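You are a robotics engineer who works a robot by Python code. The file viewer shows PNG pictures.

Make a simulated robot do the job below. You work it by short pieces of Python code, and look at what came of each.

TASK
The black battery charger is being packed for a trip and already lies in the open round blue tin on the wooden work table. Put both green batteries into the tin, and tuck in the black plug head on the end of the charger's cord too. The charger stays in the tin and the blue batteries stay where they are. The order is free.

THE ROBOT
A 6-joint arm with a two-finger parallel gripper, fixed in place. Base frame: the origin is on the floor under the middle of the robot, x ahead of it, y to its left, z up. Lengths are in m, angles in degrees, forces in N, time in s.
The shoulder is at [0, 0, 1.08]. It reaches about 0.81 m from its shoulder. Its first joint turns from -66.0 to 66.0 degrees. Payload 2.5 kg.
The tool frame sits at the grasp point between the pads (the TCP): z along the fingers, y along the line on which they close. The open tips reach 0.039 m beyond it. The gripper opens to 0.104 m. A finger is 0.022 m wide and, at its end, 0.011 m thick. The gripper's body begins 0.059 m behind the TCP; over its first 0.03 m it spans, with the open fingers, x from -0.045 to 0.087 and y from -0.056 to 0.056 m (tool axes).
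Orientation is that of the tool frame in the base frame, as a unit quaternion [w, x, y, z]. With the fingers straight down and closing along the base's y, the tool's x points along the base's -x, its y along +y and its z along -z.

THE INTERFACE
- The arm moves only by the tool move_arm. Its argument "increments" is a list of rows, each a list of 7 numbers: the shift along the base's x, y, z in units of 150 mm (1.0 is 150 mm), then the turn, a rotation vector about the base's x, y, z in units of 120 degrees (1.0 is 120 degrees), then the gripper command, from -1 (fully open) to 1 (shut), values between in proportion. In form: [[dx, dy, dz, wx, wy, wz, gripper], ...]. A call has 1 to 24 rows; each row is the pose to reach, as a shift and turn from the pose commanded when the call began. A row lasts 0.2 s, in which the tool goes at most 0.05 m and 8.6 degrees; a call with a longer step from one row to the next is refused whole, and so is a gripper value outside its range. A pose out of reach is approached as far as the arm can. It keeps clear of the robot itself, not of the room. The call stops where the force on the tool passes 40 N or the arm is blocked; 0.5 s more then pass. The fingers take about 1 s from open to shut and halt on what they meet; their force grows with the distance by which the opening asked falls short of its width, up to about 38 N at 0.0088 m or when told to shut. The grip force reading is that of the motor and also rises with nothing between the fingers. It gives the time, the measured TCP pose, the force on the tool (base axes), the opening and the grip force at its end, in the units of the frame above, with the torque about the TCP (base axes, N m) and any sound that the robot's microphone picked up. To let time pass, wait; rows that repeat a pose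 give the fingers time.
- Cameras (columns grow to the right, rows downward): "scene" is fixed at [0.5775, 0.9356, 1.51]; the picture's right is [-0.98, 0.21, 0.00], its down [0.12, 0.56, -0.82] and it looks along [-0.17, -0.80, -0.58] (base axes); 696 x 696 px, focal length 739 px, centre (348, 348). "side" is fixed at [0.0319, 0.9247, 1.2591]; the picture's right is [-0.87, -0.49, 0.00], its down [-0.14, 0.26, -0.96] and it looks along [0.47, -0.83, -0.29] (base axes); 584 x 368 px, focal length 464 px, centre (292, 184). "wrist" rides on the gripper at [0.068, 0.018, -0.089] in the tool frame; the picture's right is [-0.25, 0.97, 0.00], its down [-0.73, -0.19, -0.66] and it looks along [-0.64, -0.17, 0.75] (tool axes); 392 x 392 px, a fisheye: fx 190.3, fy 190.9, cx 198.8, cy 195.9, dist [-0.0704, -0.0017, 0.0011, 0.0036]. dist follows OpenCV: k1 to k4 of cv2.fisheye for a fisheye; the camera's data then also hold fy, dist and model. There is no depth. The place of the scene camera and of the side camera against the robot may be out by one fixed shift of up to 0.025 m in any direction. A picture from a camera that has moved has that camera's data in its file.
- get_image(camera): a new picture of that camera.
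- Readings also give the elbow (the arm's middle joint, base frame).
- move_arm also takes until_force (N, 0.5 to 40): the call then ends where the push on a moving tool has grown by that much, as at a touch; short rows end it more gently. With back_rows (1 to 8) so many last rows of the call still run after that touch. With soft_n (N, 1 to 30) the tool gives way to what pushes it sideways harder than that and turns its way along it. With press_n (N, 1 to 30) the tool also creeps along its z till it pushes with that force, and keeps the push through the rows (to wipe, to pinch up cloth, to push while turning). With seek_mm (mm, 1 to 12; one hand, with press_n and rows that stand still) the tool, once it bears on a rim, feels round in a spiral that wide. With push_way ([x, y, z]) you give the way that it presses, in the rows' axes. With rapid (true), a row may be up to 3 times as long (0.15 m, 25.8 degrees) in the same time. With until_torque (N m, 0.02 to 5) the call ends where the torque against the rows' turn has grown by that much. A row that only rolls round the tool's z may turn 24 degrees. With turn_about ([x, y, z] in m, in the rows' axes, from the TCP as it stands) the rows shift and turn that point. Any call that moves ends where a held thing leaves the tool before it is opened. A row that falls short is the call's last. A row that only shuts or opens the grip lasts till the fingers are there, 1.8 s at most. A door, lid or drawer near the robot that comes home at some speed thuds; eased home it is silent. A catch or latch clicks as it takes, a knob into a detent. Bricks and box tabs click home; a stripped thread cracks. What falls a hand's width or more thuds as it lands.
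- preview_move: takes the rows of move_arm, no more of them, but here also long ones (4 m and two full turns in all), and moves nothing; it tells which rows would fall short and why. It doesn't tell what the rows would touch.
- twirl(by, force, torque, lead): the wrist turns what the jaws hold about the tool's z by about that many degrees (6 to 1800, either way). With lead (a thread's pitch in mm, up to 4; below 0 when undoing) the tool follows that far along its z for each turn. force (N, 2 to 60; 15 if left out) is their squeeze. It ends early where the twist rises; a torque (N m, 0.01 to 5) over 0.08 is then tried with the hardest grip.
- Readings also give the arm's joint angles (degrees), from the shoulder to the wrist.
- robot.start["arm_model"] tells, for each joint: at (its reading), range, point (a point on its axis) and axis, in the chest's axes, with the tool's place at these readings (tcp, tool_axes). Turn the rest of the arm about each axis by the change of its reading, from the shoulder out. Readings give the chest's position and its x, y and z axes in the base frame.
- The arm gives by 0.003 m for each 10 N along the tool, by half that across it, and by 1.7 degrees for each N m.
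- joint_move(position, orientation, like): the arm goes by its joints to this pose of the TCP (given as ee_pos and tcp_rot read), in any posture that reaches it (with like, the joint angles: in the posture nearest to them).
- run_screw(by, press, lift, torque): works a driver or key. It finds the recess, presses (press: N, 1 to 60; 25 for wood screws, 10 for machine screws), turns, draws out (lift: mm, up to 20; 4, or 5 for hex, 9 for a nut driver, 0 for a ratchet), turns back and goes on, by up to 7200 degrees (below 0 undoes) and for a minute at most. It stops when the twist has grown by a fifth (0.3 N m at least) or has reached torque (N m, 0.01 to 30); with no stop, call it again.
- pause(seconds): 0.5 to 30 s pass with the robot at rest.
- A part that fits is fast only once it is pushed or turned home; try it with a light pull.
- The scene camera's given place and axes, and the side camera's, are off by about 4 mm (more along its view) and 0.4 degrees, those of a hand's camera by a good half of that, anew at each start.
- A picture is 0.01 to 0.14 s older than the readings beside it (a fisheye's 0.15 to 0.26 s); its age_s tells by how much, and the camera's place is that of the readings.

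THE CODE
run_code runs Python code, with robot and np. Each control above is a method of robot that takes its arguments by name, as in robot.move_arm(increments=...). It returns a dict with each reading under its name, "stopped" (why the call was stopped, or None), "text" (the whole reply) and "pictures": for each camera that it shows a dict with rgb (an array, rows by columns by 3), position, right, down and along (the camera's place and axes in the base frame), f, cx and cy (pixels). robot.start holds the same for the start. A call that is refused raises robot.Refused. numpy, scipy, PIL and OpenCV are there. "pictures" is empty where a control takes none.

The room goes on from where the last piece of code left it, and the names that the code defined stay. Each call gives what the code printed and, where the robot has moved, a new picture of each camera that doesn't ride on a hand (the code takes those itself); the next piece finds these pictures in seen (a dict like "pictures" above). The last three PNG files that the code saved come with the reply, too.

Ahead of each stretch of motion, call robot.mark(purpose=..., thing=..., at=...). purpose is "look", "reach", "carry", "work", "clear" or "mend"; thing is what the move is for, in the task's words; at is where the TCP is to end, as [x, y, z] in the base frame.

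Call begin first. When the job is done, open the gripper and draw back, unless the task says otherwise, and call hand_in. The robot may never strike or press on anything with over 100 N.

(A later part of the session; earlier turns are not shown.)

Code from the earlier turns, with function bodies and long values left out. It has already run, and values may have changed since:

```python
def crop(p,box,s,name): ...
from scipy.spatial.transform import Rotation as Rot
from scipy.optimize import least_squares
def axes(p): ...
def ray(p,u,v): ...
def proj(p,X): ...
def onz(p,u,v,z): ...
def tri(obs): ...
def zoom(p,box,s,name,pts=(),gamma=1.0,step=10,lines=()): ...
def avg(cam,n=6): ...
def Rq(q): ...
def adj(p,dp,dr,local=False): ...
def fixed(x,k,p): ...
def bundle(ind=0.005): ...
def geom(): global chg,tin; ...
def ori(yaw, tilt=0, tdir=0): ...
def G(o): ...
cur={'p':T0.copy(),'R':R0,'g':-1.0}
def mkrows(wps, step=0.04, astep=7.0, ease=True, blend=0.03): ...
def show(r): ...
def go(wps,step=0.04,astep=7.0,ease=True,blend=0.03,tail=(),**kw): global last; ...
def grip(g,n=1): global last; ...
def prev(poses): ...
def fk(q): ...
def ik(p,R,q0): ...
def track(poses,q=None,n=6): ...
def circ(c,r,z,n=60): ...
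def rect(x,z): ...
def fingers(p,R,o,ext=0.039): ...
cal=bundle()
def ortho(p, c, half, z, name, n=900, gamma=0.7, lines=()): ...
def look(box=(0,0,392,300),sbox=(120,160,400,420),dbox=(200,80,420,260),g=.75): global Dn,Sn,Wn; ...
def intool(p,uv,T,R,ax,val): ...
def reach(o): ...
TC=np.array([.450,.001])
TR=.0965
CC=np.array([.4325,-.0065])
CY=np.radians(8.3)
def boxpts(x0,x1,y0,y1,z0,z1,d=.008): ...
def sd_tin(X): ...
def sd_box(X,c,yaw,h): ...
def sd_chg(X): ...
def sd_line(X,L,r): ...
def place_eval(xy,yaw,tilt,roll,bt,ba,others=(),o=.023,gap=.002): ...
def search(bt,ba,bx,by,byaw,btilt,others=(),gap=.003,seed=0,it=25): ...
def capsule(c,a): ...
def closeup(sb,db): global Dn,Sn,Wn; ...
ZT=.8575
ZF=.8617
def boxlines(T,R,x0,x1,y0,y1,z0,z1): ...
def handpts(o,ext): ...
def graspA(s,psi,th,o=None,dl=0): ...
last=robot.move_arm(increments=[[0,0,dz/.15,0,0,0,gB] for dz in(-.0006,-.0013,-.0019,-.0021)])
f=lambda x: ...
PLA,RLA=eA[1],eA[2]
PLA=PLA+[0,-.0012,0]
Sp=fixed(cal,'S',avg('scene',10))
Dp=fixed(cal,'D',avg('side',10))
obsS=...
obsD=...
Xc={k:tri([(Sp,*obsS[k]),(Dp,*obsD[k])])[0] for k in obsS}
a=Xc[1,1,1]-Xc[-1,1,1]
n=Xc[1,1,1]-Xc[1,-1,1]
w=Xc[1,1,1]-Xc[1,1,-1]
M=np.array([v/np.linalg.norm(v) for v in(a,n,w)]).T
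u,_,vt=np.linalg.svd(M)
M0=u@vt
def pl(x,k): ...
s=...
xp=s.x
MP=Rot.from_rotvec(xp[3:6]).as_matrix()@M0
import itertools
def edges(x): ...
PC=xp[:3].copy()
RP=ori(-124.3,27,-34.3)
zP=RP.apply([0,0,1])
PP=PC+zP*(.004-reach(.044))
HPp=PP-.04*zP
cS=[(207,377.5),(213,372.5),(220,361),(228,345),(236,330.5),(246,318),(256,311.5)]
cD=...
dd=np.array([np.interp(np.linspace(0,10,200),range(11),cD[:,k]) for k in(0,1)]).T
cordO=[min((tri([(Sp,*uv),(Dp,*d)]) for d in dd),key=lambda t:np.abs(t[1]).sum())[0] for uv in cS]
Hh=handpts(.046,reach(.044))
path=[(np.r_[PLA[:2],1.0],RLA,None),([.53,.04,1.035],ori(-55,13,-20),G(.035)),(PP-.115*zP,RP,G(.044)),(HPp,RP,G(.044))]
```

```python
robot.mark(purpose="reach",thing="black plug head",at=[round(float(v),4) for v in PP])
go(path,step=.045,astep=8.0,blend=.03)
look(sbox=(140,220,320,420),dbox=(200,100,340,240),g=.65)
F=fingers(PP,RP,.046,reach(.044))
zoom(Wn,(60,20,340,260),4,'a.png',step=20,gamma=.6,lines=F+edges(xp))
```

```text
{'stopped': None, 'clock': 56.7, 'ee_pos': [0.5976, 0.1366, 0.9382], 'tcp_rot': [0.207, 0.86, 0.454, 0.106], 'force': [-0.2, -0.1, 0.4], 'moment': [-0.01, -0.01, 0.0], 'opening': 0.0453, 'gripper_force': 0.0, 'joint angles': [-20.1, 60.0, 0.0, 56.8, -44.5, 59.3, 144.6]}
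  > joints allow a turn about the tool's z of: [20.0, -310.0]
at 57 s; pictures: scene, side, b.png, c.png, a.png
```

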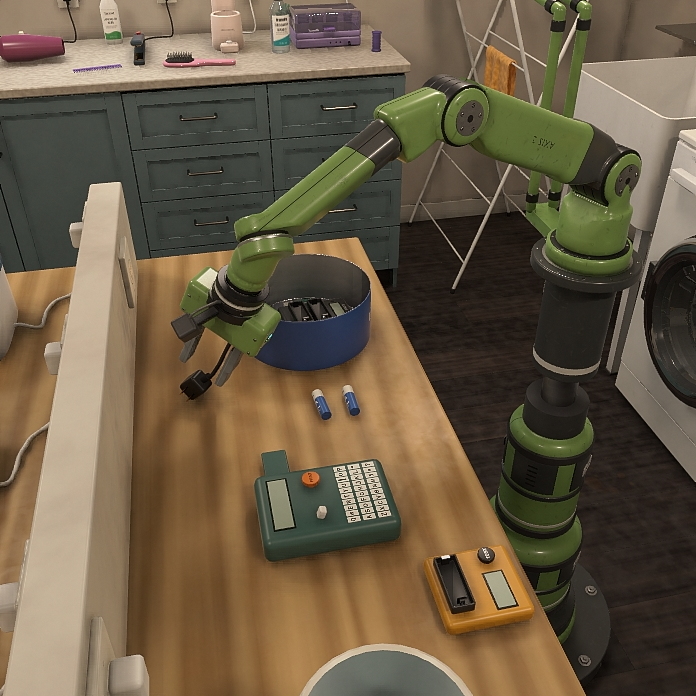

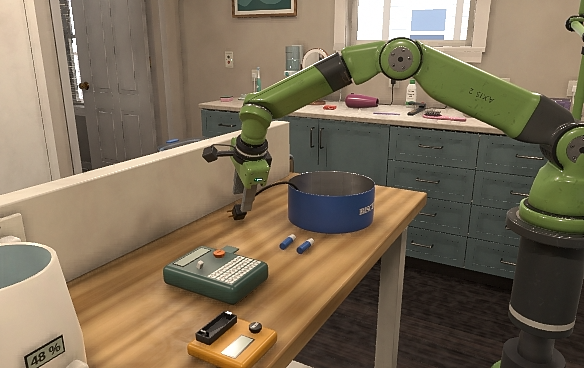

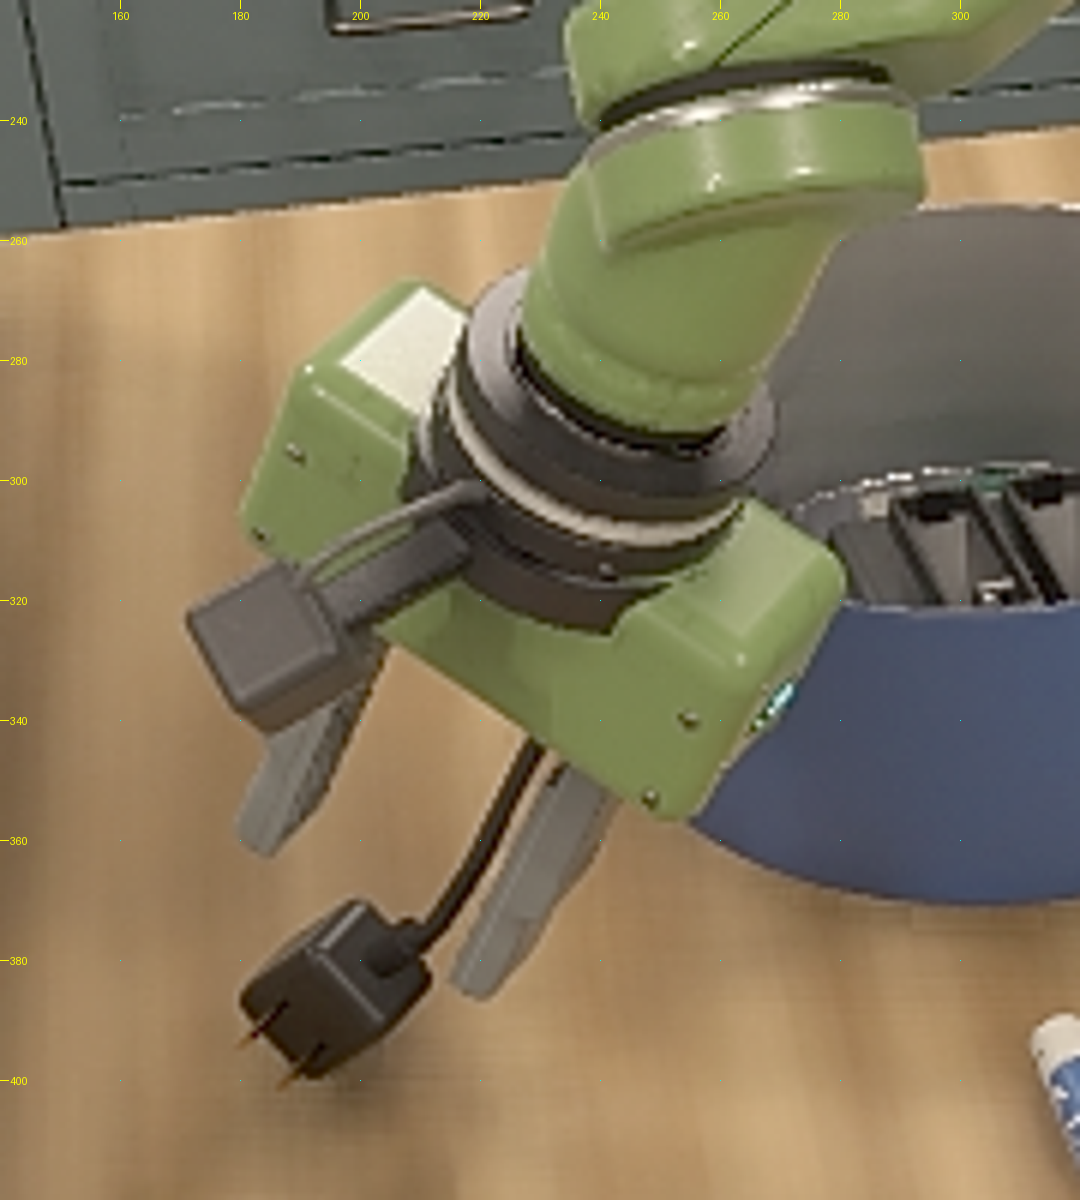

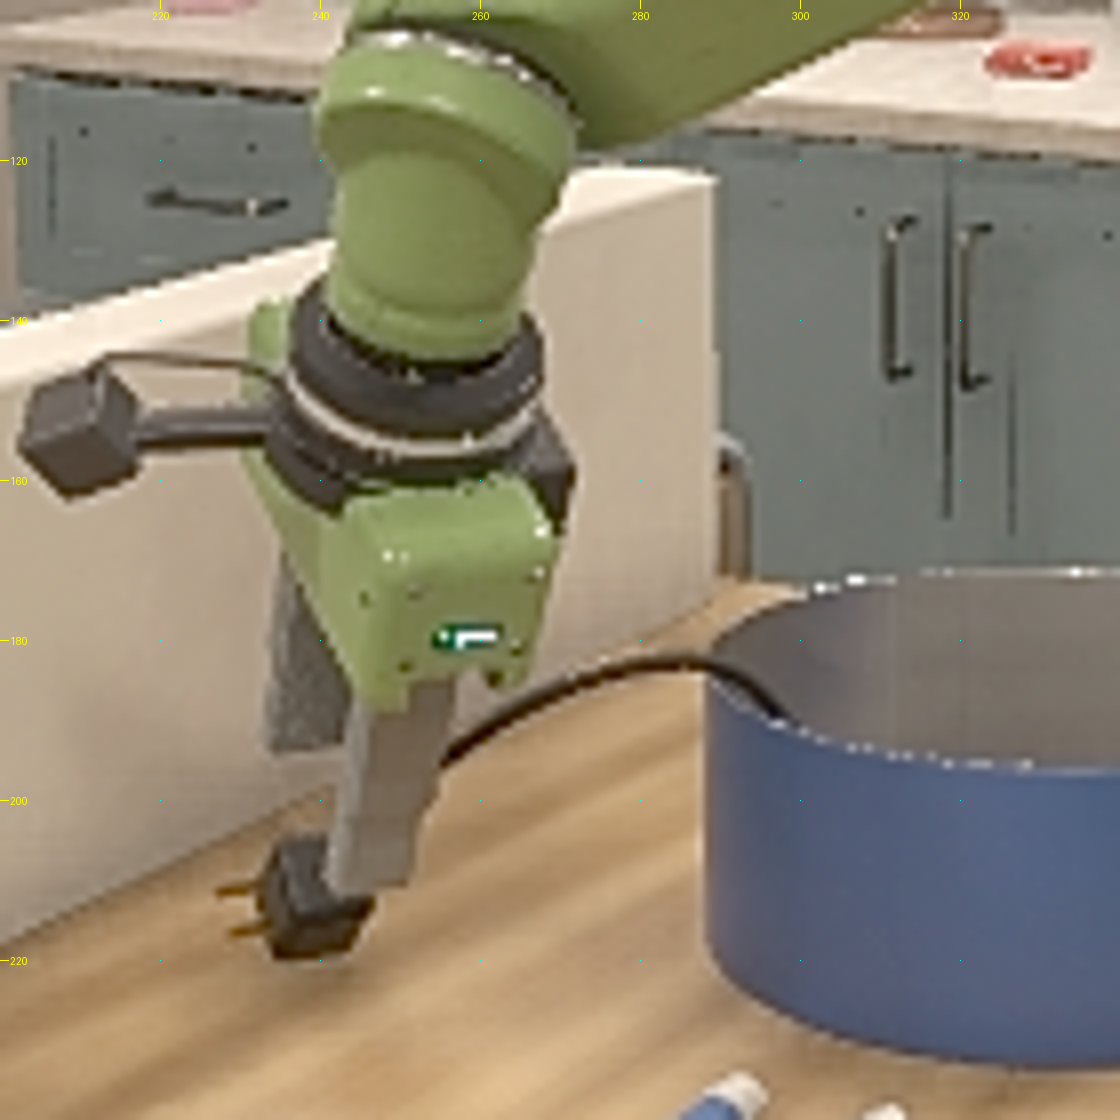

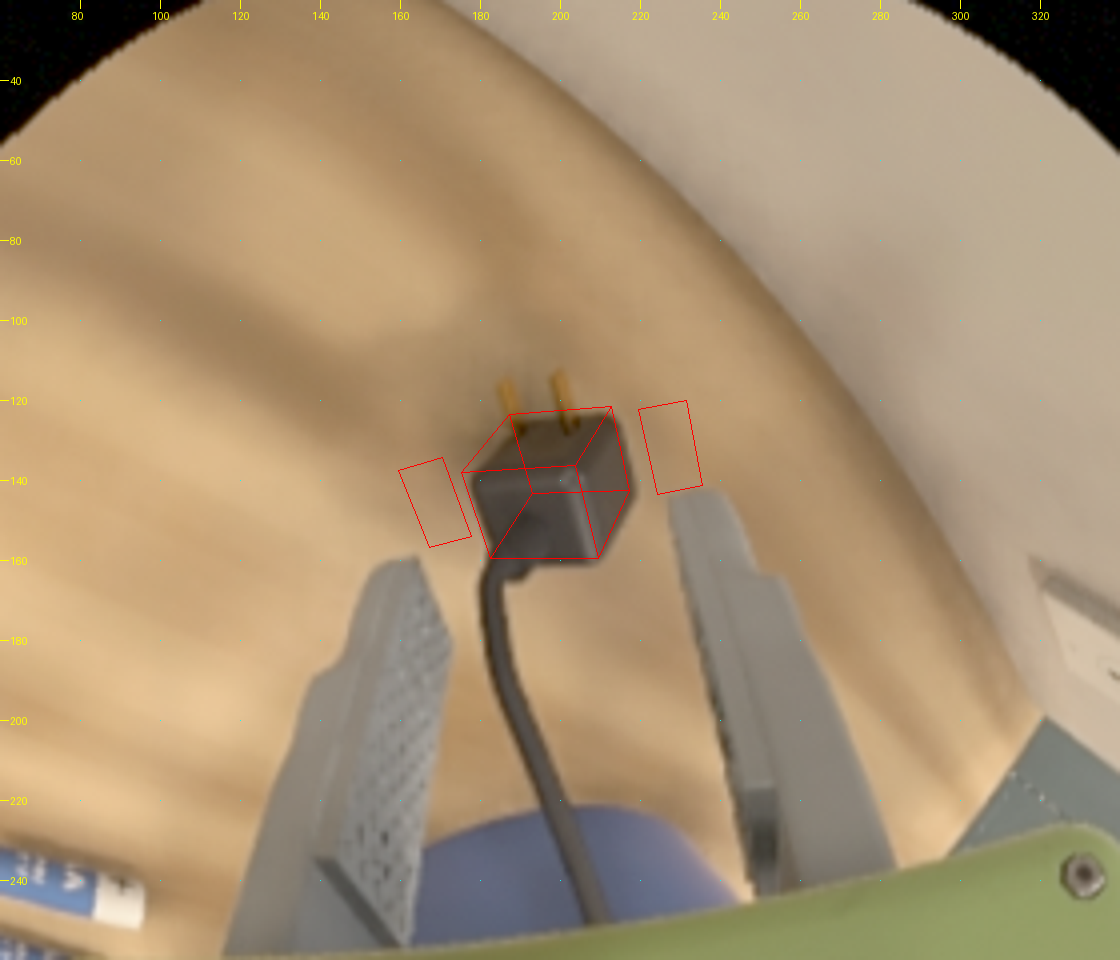

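```python
yP=RP.apply([0,1,0])
robot.mark(purpose="reach",thing="black plug head",at=[round(float(v),4) for v in PP+.005*zP])
go([(PP+.0007*yP,RP,G(.041))],step=.013)
if not last['stopped'] and np.linalg.norm(last['force'])<5:
    gP=G(.020)
    last=robot.move_arm(increments=[[*map(float,d*zP/.15),0,0,0,g] for d,g in((.0003,G(.034)),(.002,G(.028)),(.004,gP),(.005,gP),(.005,gP))]);show(last)
    cur['p']=cur['p']+.005*zP;cur['g']=gP
r12=last
closeup((160,320,260,420),(200,160,290,240))
```

```text
{'stopped': None, 'clock': 58.2, 'ee_pos': [0.6129, 0.1267, 0.9031], 'tcp_rot': [0.206, 0.86, 0.454, 0.107], 'force': [-0.1, 0.7, -0.1], 'moment': [0.02, 0.01, -0.02], 'opening': 0.0418, 'gripper_force': 0.2, 'joint angles': [-18.6, 66.0, 0.0, 51.6, -44.1, 57.6, 144.1]}
  > joints allow a turn about the tool's z of: [20.0, -310.0]
{'stopped': None, 'clock': 59.8, 'ee_pos': [0.6158, 0.1254, 0.9033], 'tcp_rot': [0.209, 0.861, 0.452, 0.108], 'force': [-3.4, -1.2, 7.6], 'moment': [-0.08, 0.08, -0.06], 'opening': 0.028, 'gripper_force': 29.9, 'joint angles': [-18.6, 66.4, 0.0, 50.7, -44.5, 58.1, 144.1]}
  > joints allow a turn about the tool's z of: [20.0, -310.0]
at 60 s; pictures: scene, side, a.png, b.png, c.png
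```

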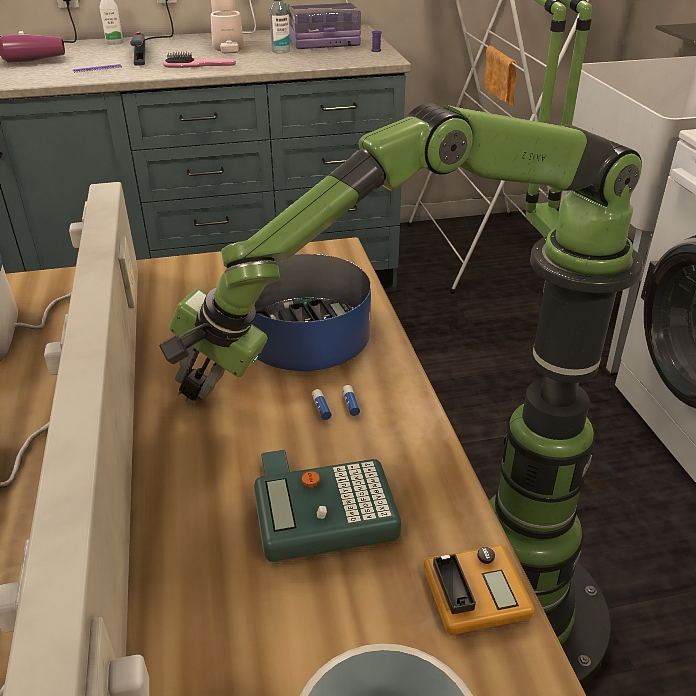

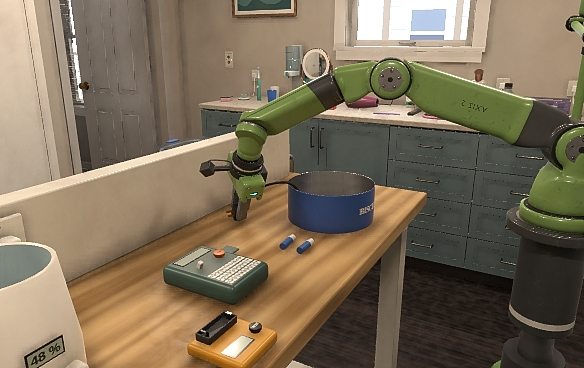

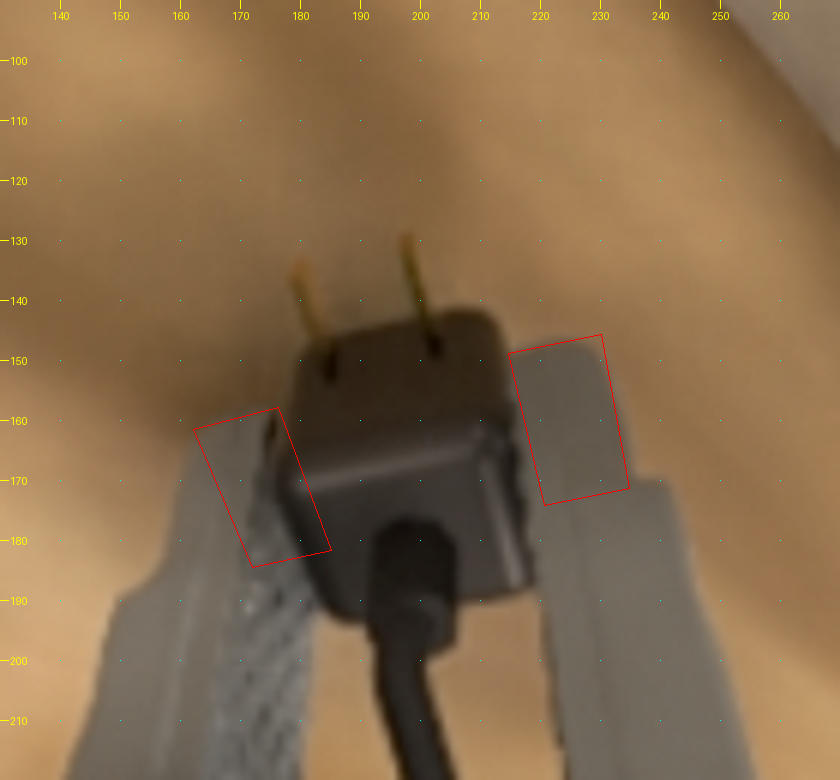

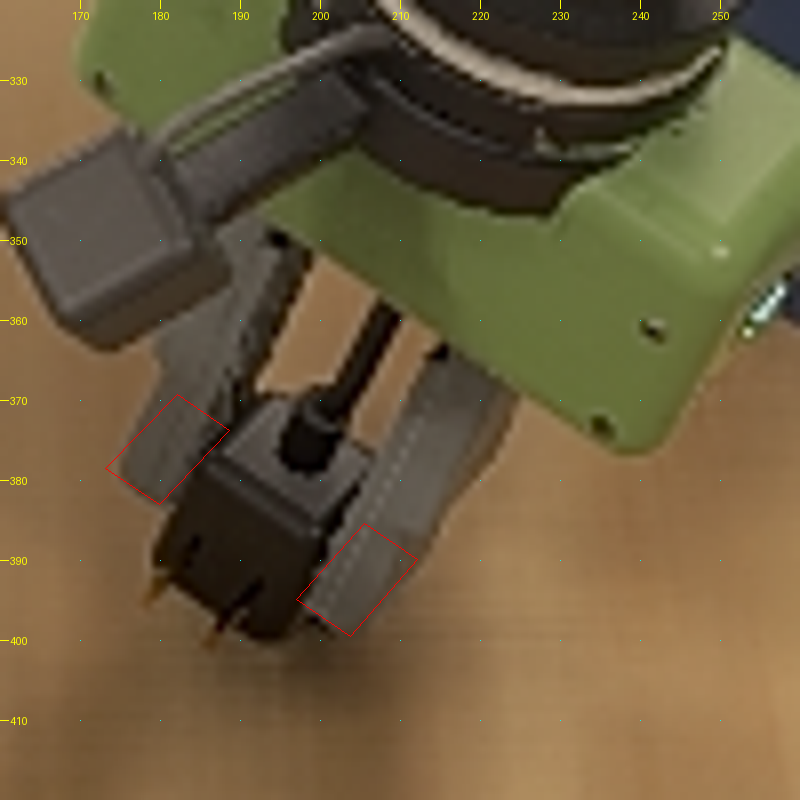

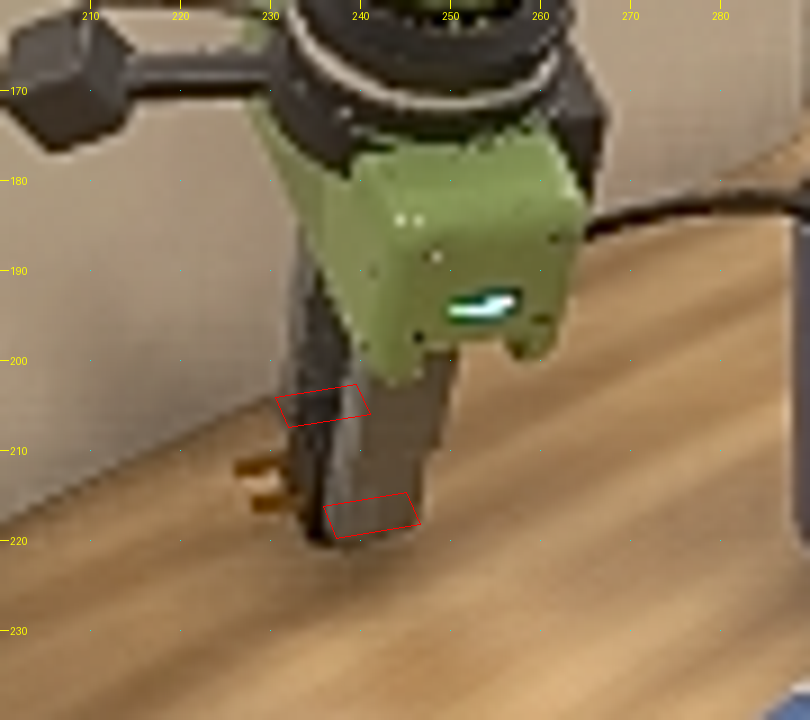

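```python
path=[([.59,.128,.955],ori(-116,21,-30),None),([.51,.138,1.004],ori(-88,10,-15),None),([.42,.102,1.006],ori(-38,2,0),None),([.397,.032,1.002],ori(15,0,0),None)]
tr=track([(p,R) for p,R,g in path]+[([.395,0,.96],ori(55)),([.395,-.01,.924],ori(80))],n=4)
for q,e in tr: print(q.round(0),round(e,4))
assert min(abs(q[5]) for q,e in tr)>15 and max(e for q,e in tr)<.001
robot.mark(purpose="carry",thing="black plug head",at=[0.397,0.0,0.924])
go(path,step=.025,astep=7.2,blend=.04)
look(sbox=(200,160,420,400),dbox=(240,80,420,260),g=.65)
```

```text
[-17.  57.   0.  57. -36.  62. 127.] 0.0
[-17.  42.   0.  74. -24.  65.  91.] 0.0
[-14.  30.   0.  96. -17.  61.  36.] 0.0
[ -5.  27.   0. 103. -16.  59. -26.] 0.0
[  0.  31.   0. 107. -13.  49. -68.] 0.0
[  1.  35.   0. 108. -11.  42. -92.] 0.0
{'stopped': None, 'clock': 64.8, 'ee_pos': [0.3953, 0.0318, 1.0042], 'tcp_rot': [0.001, -0.132, 0.991, 0.0], 'force': [0.7, 0.3, -0.8], 'moment': [0.04, 0.01, -0.03], 'opening': 0.0284, 'gripper_force': 30.5, 'joint angles': [-4.6, 26.5, 0.0, 103.3, -15.6, 58.5, -26.2]}
  > joints allow a turn about the tool's z of: [200.0, -140.0]
at 65 s; pictures: scene, side, a.png, b.png, c.png
```

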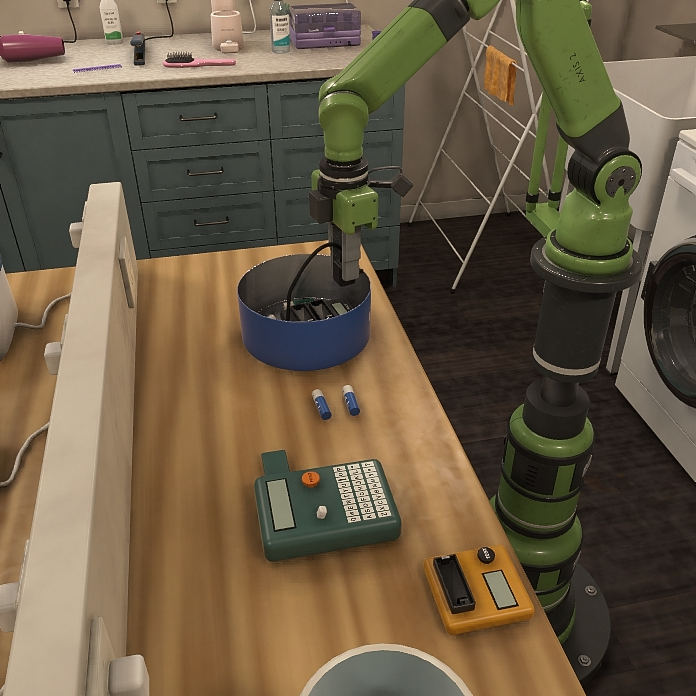

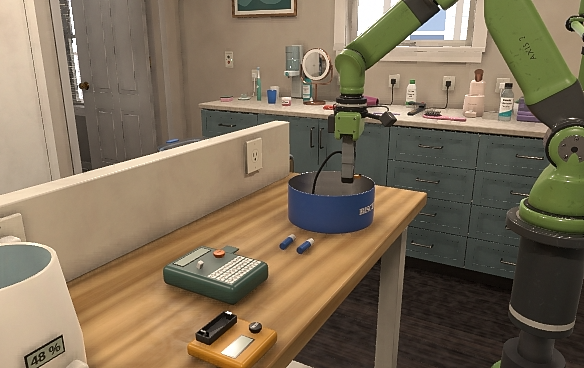

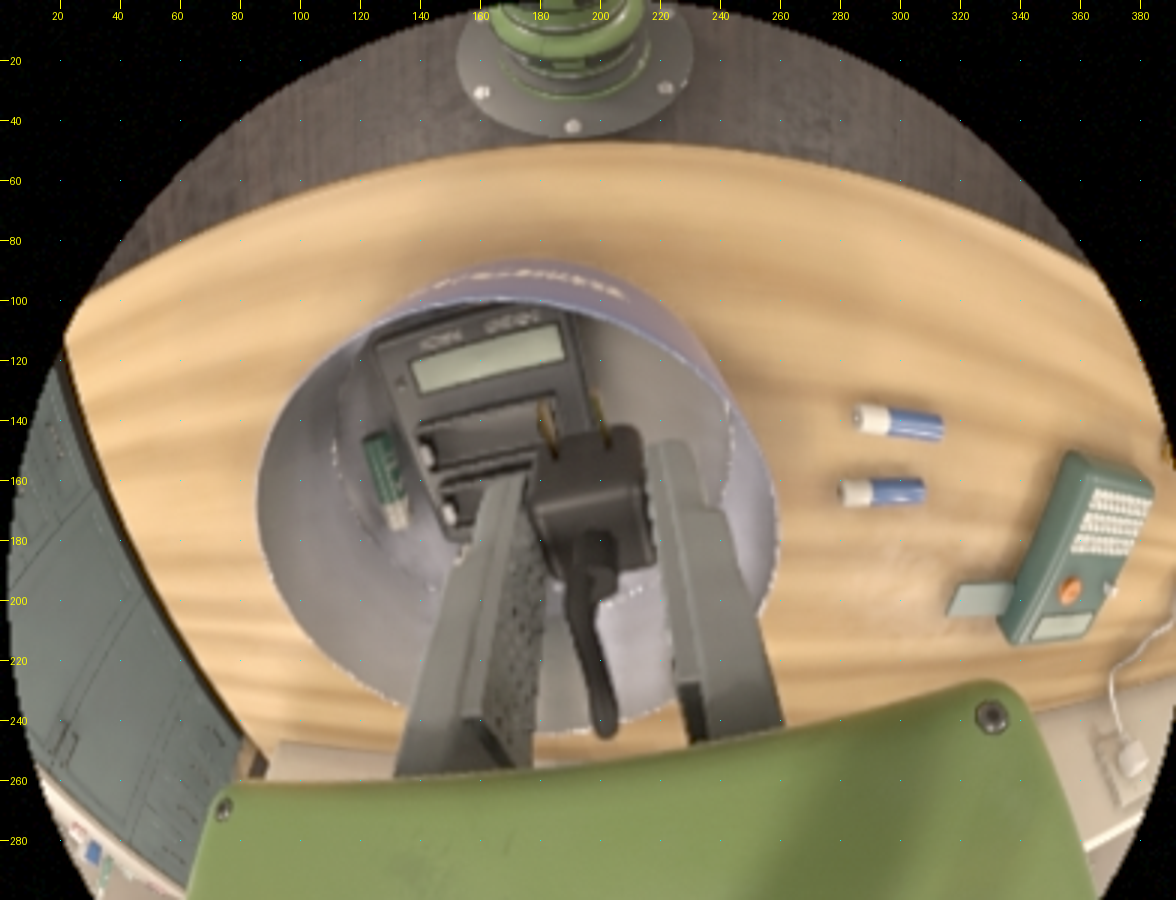

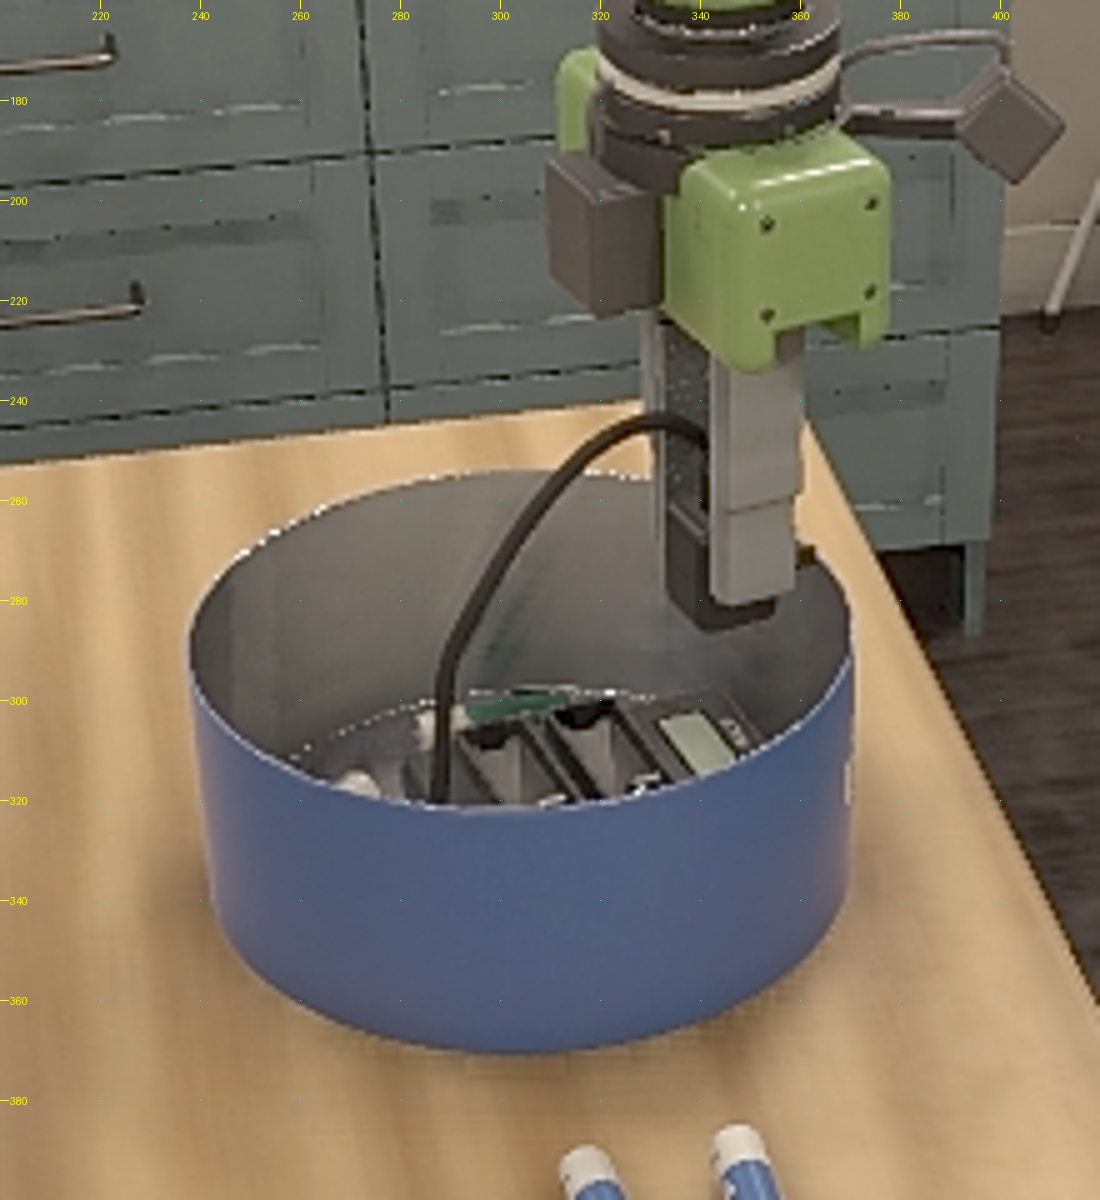

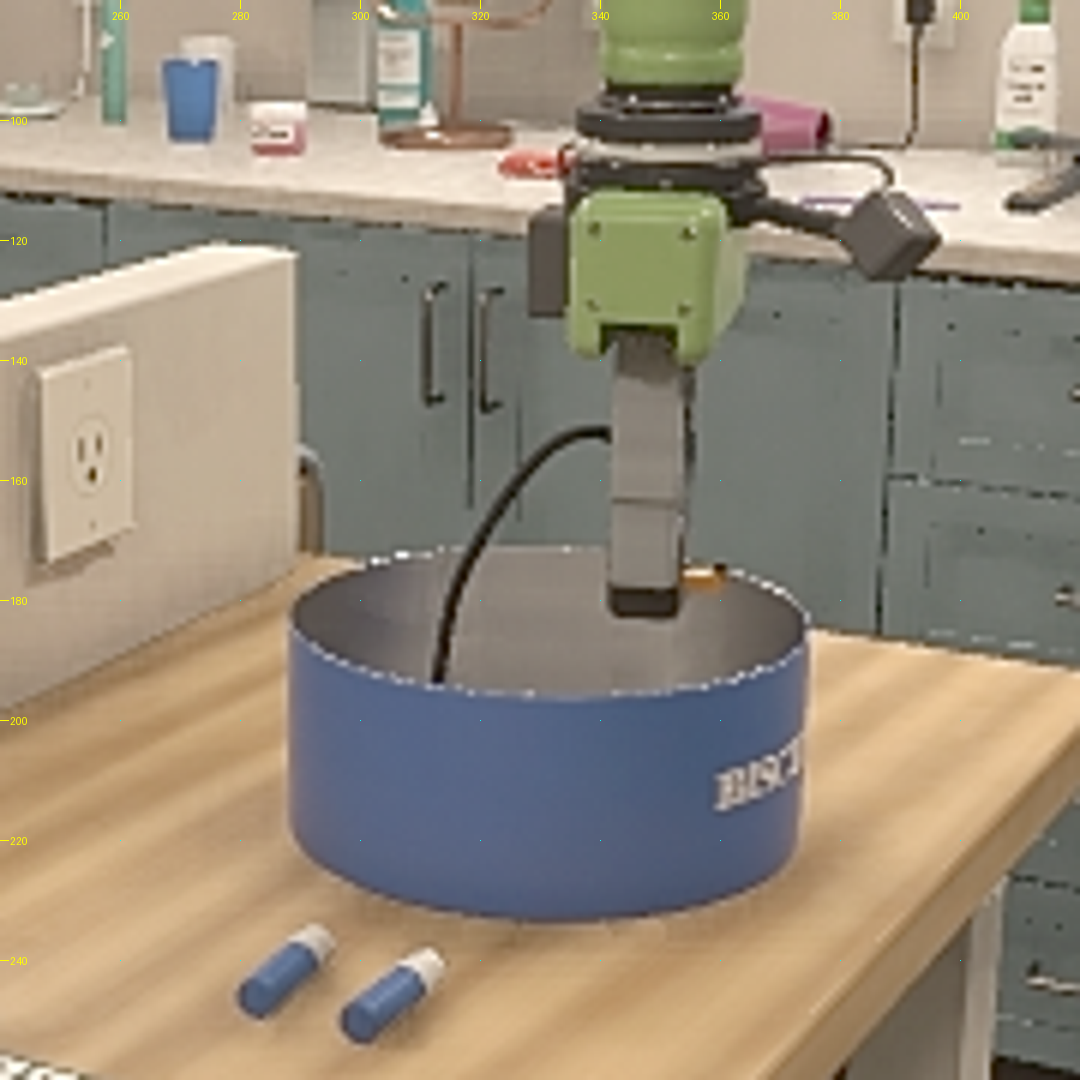

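```python
disp=[onz(Wn,*uv,ZF+.018) for uv in((137.3,120),(186,107.8),(187.8,118.8),(141,131))]
print(np.array(disp),np.mean(disp,0))
d=(disp[1]+disp[2]-disp[0]-disp[3]);print('yaw',np.degrees(np.arctan2(d[1],d[0]))-90)
T=np.array(last['ee_pos']);R=Rq(last['tcp_rot'])
print('plug bottom',intool(Dn,(347,182.5),T,R,1,.014),'pins',intool(Dn,(360.7,176.3),T,R,1,.006))
ortho(Wn,(.45,0),.105,ZF+.018,'a.png',lines=[circ(TC,TR,0),rect(np.r_[CC,CY,.106,.082],0)],gamma=.6)
```

```text
[[ 0.3897 -0.0429  0.8797]
 [ 0.3779  0.0168  0.8797]
 [ 0.3919  0.0187  0.8797]
 [ 0.405  -0.0399  0.8797]] [ 0.3912 -0.0118  0.8797]
yaw 11.876413968738547
plug bottom [-0.0026  0.014   0.0411] pins [0.0247 0.006  0.0276]
at 65 s; pictures: a.png
```

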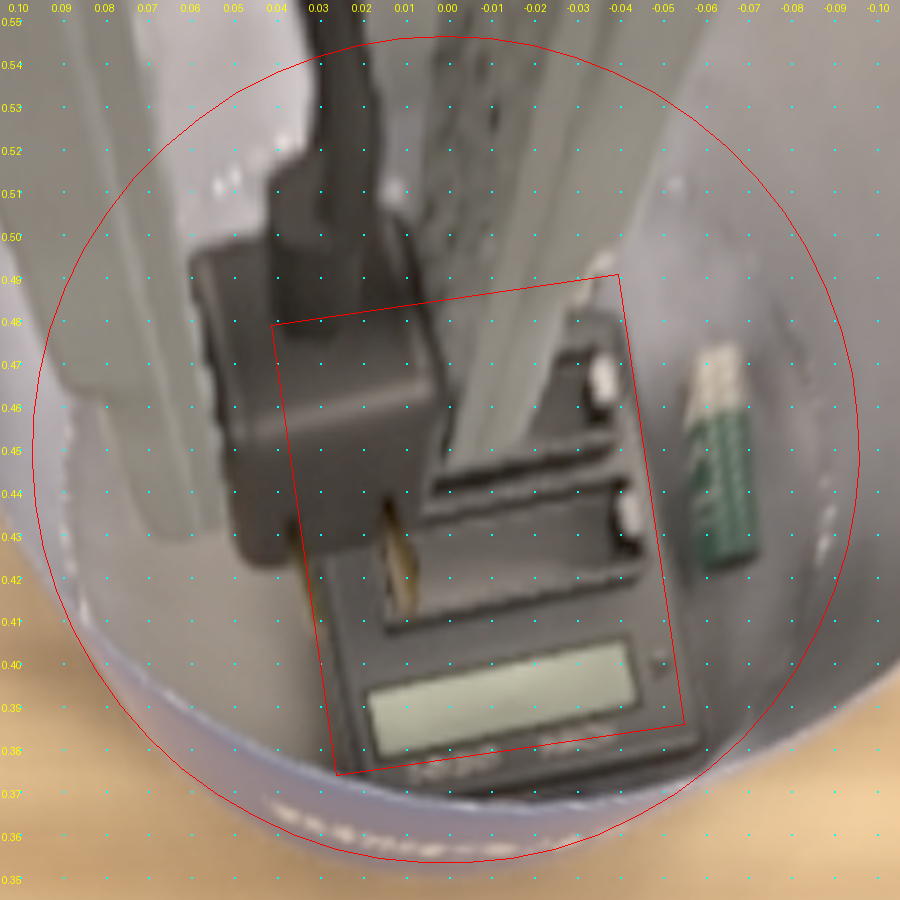

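```python
RF=ori(95);PF=np.array([.394,-.010,ZF+.018+.0415])
robot.mark(purpose="carry",thing="black plug head",at=[round(float(v),4) for v in PF])
go([([.395,-.006,.978],ori(65),None),([.394,-.010,.945],RF,None),(PF+[0,0,.009],RF,None)],step=.016,astep=7.2,blend=.02)
look(sbox=(200,160,420,400),dbox=(240,80,420,260),g=.6)
```

```text
{'stopped': None, 'clock': 68.0, 'ee_pos': [0.394, -0.0092, 0.9316], 'tcp_rot': [-0.001, 0.737, -0.676, -0.003], 'force': [0.0, -0.1, -0.9], 'moment': [0.0, -0.01, -0.04], 'opening': 0.0284, 'gripper_force': 30.7, 'joint angles': [1.6, 34.3, 0.0, 108.3, -10.9, 43.8, -108.4]}
  > joints allow a turn about the tool's z of: [280.0, -60.0]
at 68 s; pictures: scene, side, a.png, b.png, c.png
```

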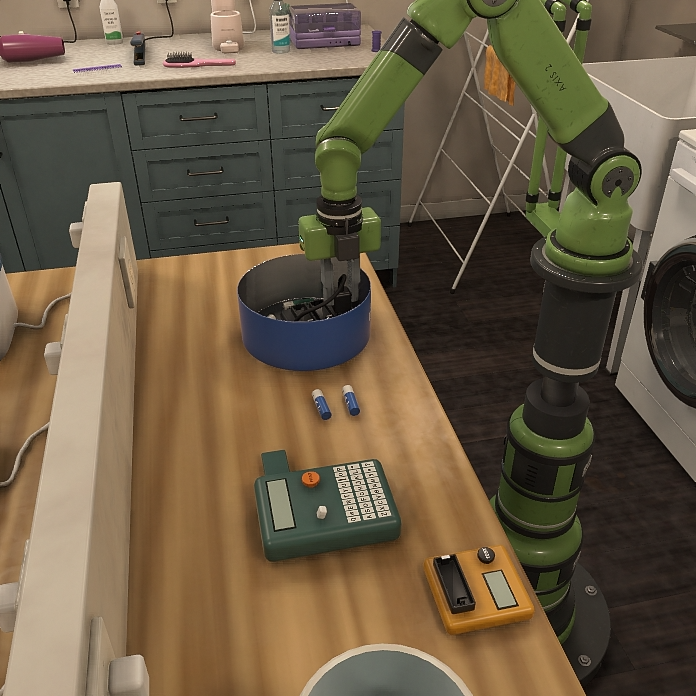

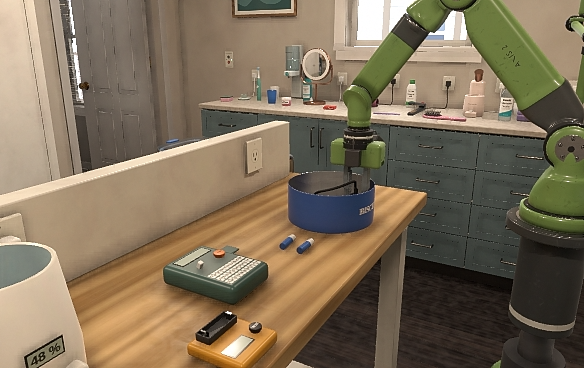

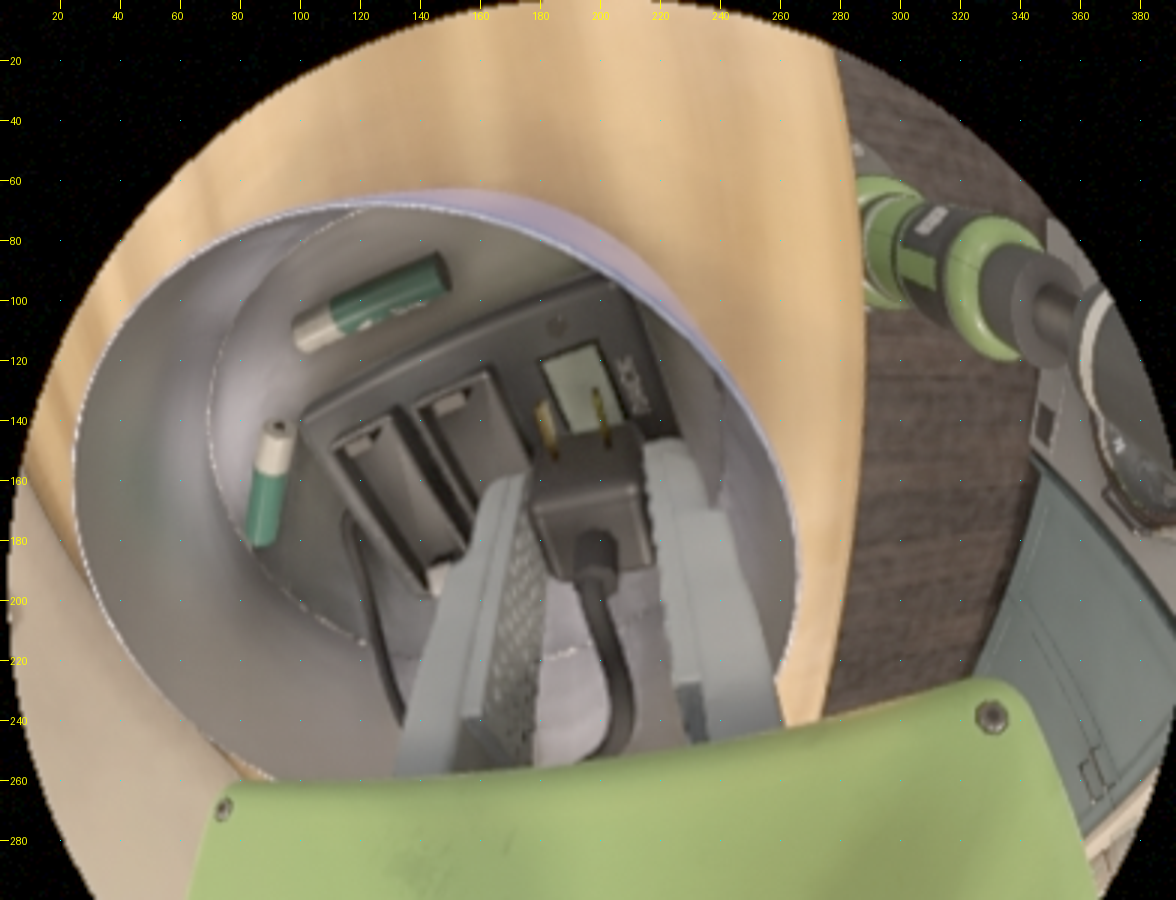

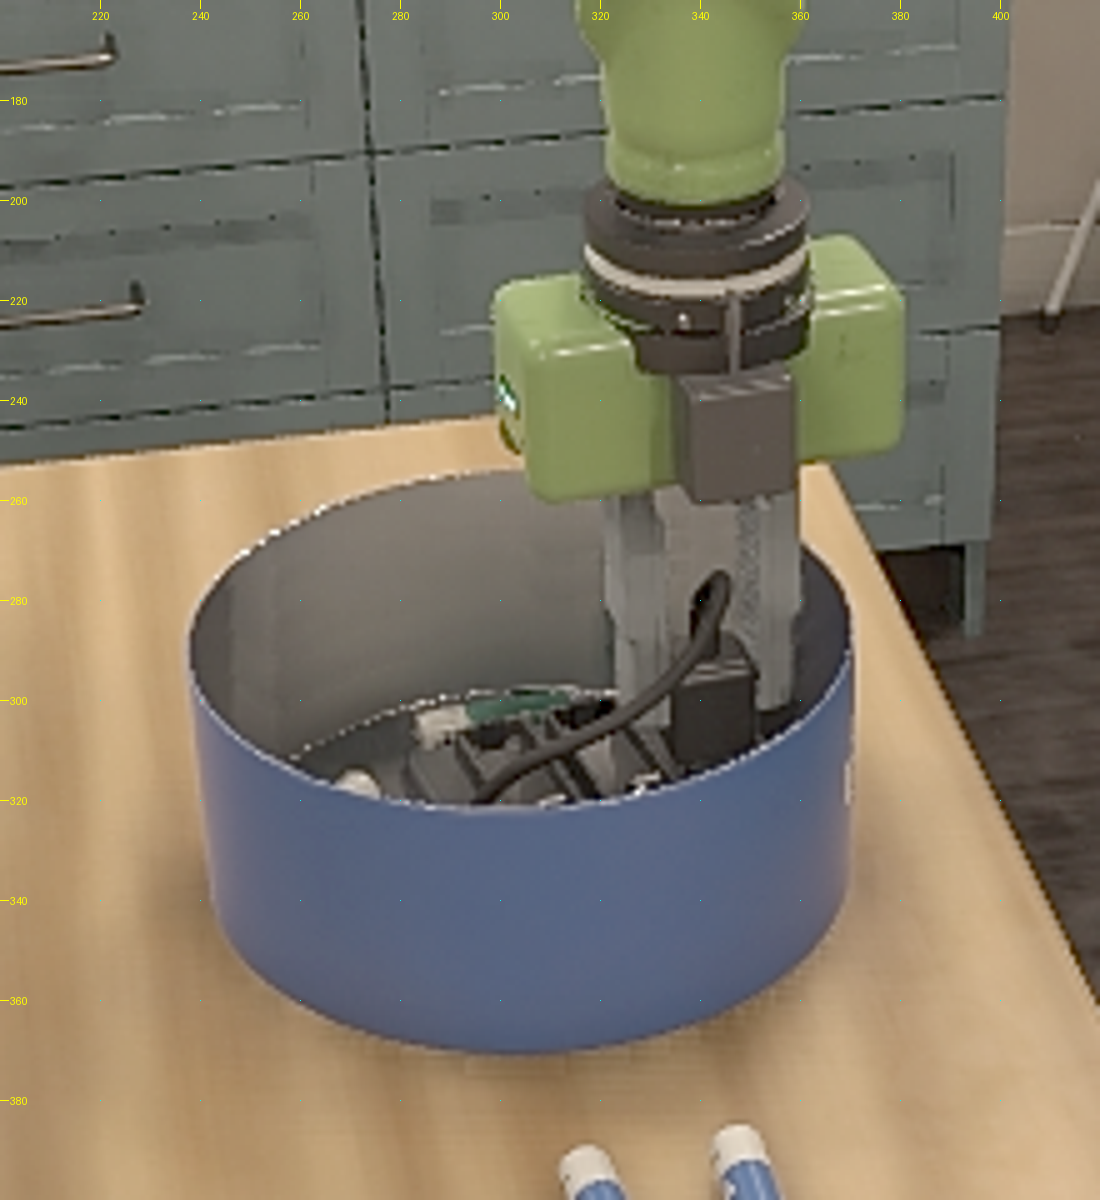

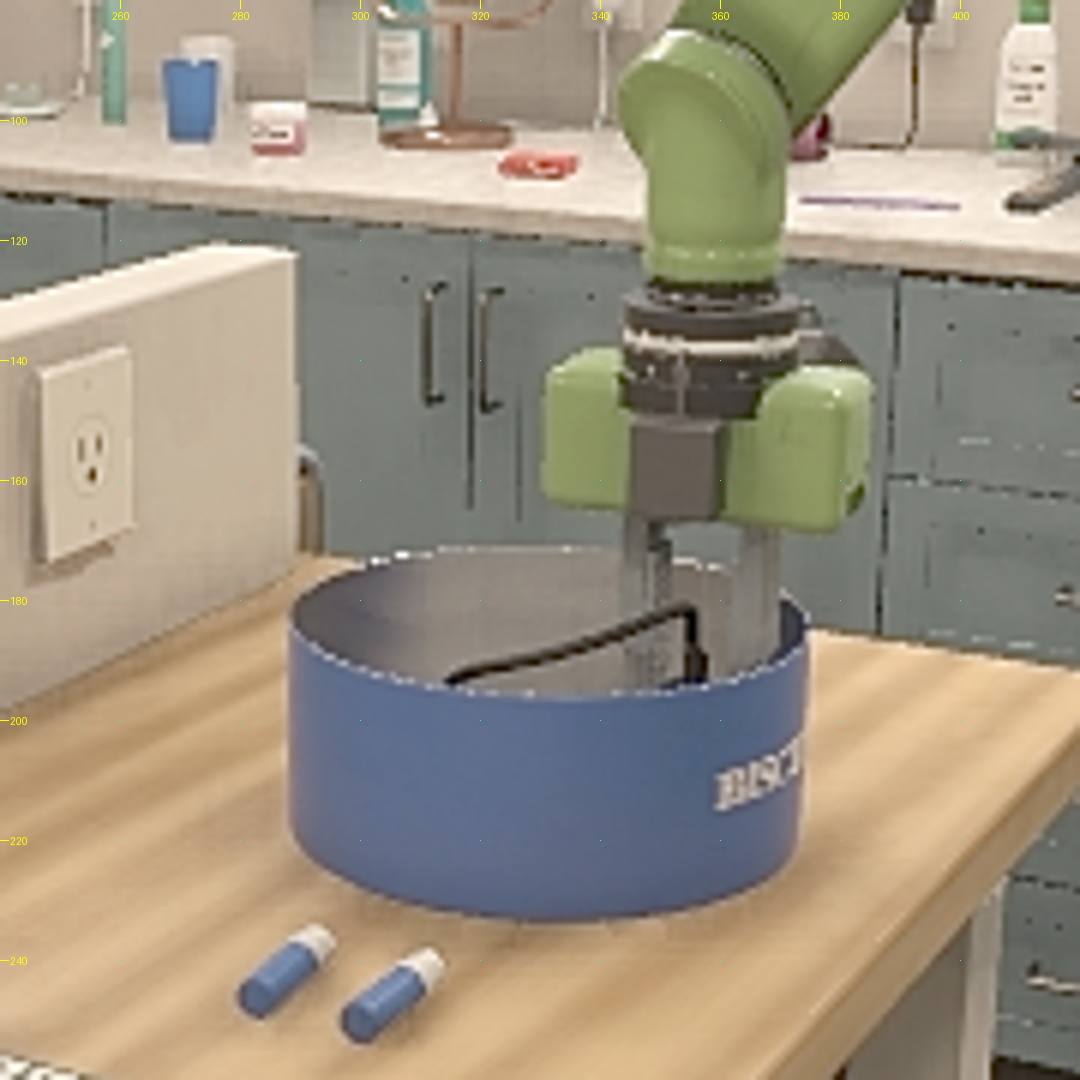

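```python
RF2=ori(97,25,277);PF2=np.array([.3935,-.004,.9232])
H=PF2+RF2.apply(handpts(.036,.029));print('tin clearance',sd_tin(H).min())
tr=track([(PF2+[0,0,.006],RF2)]);print(tr)
assert sd_tin(H).min()>.003 and abs(tr[0][0][5])>15
robot.mark(purpose="carry",thing="black plug head",at=[round(float(v),4) for v in PF2])
go([(PF2+[0,0,.005],RF2,None)],step=.01,astep=6)
if not last['stopped'] and np.linalg.norm(last['force'])<3:
    go([(PF2-[0,0,.004],RF2,None)],step=.0025,ease=False,until_force=2.5)
look(sbox=(200,160,420,400),dbox=(240,80,420,260),g=.6)
```

```text
tin clearance 0.003800763021082274
[(array([-12.2609,  36.7871,   0.    , 109.7237, -51.3938,  49.7699,
       -67.1262]), np.float64(1.6301656851443093e-08))]
{'stopped': None, 'clock': 69.6, 'ee_pos': [0.3929, -0.0039, 0.9294], 'tcp_rot': [0.143, 0.731, -0.647, 0.161], 'force': [-1.2, -0.3, -0.6], 'moment': [-0.01, -0.02, -0.04], 'opening': 0.0284, 'gripper_force': 30.0, 'joint angles': [-12.3, 36.9, 0.0, 109.5, -51.3, 50.0, -67.3]}
  > joints allow a turn about the tool's z of: [240.0, -100.0]
{'stopped': "stopped in row 4: the force on the tool changed by as much as was asked; the commanded pose now lies on the row's line, as far along as the tool got", 'clock': 70.9, 'ee_pos': [0.3939, -0.0044, 0.9258], 'tcp_rot': [0.143, 0.731, -0.647, 0.161], 'force': [-0.6, 0.1, 0.2], 'moment': [0.01, -0.01, -0.03], 'opening': 0.0284, 'gripper_force': 30.2, 'joint angles': [-12.3, 37.4, 0.0, 109.6, -51.4, 49.4, -66.7]}
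  > joints allow a turn about the tool's z of: [240.0, -100.0]
  > stopped in row 4: the force on the tool changed by as much as was asked; the commanded pose now lies on the row's line, as far along as the tool got
at 71 s; pictures: scene, side, a.png, b.png, c.png
```

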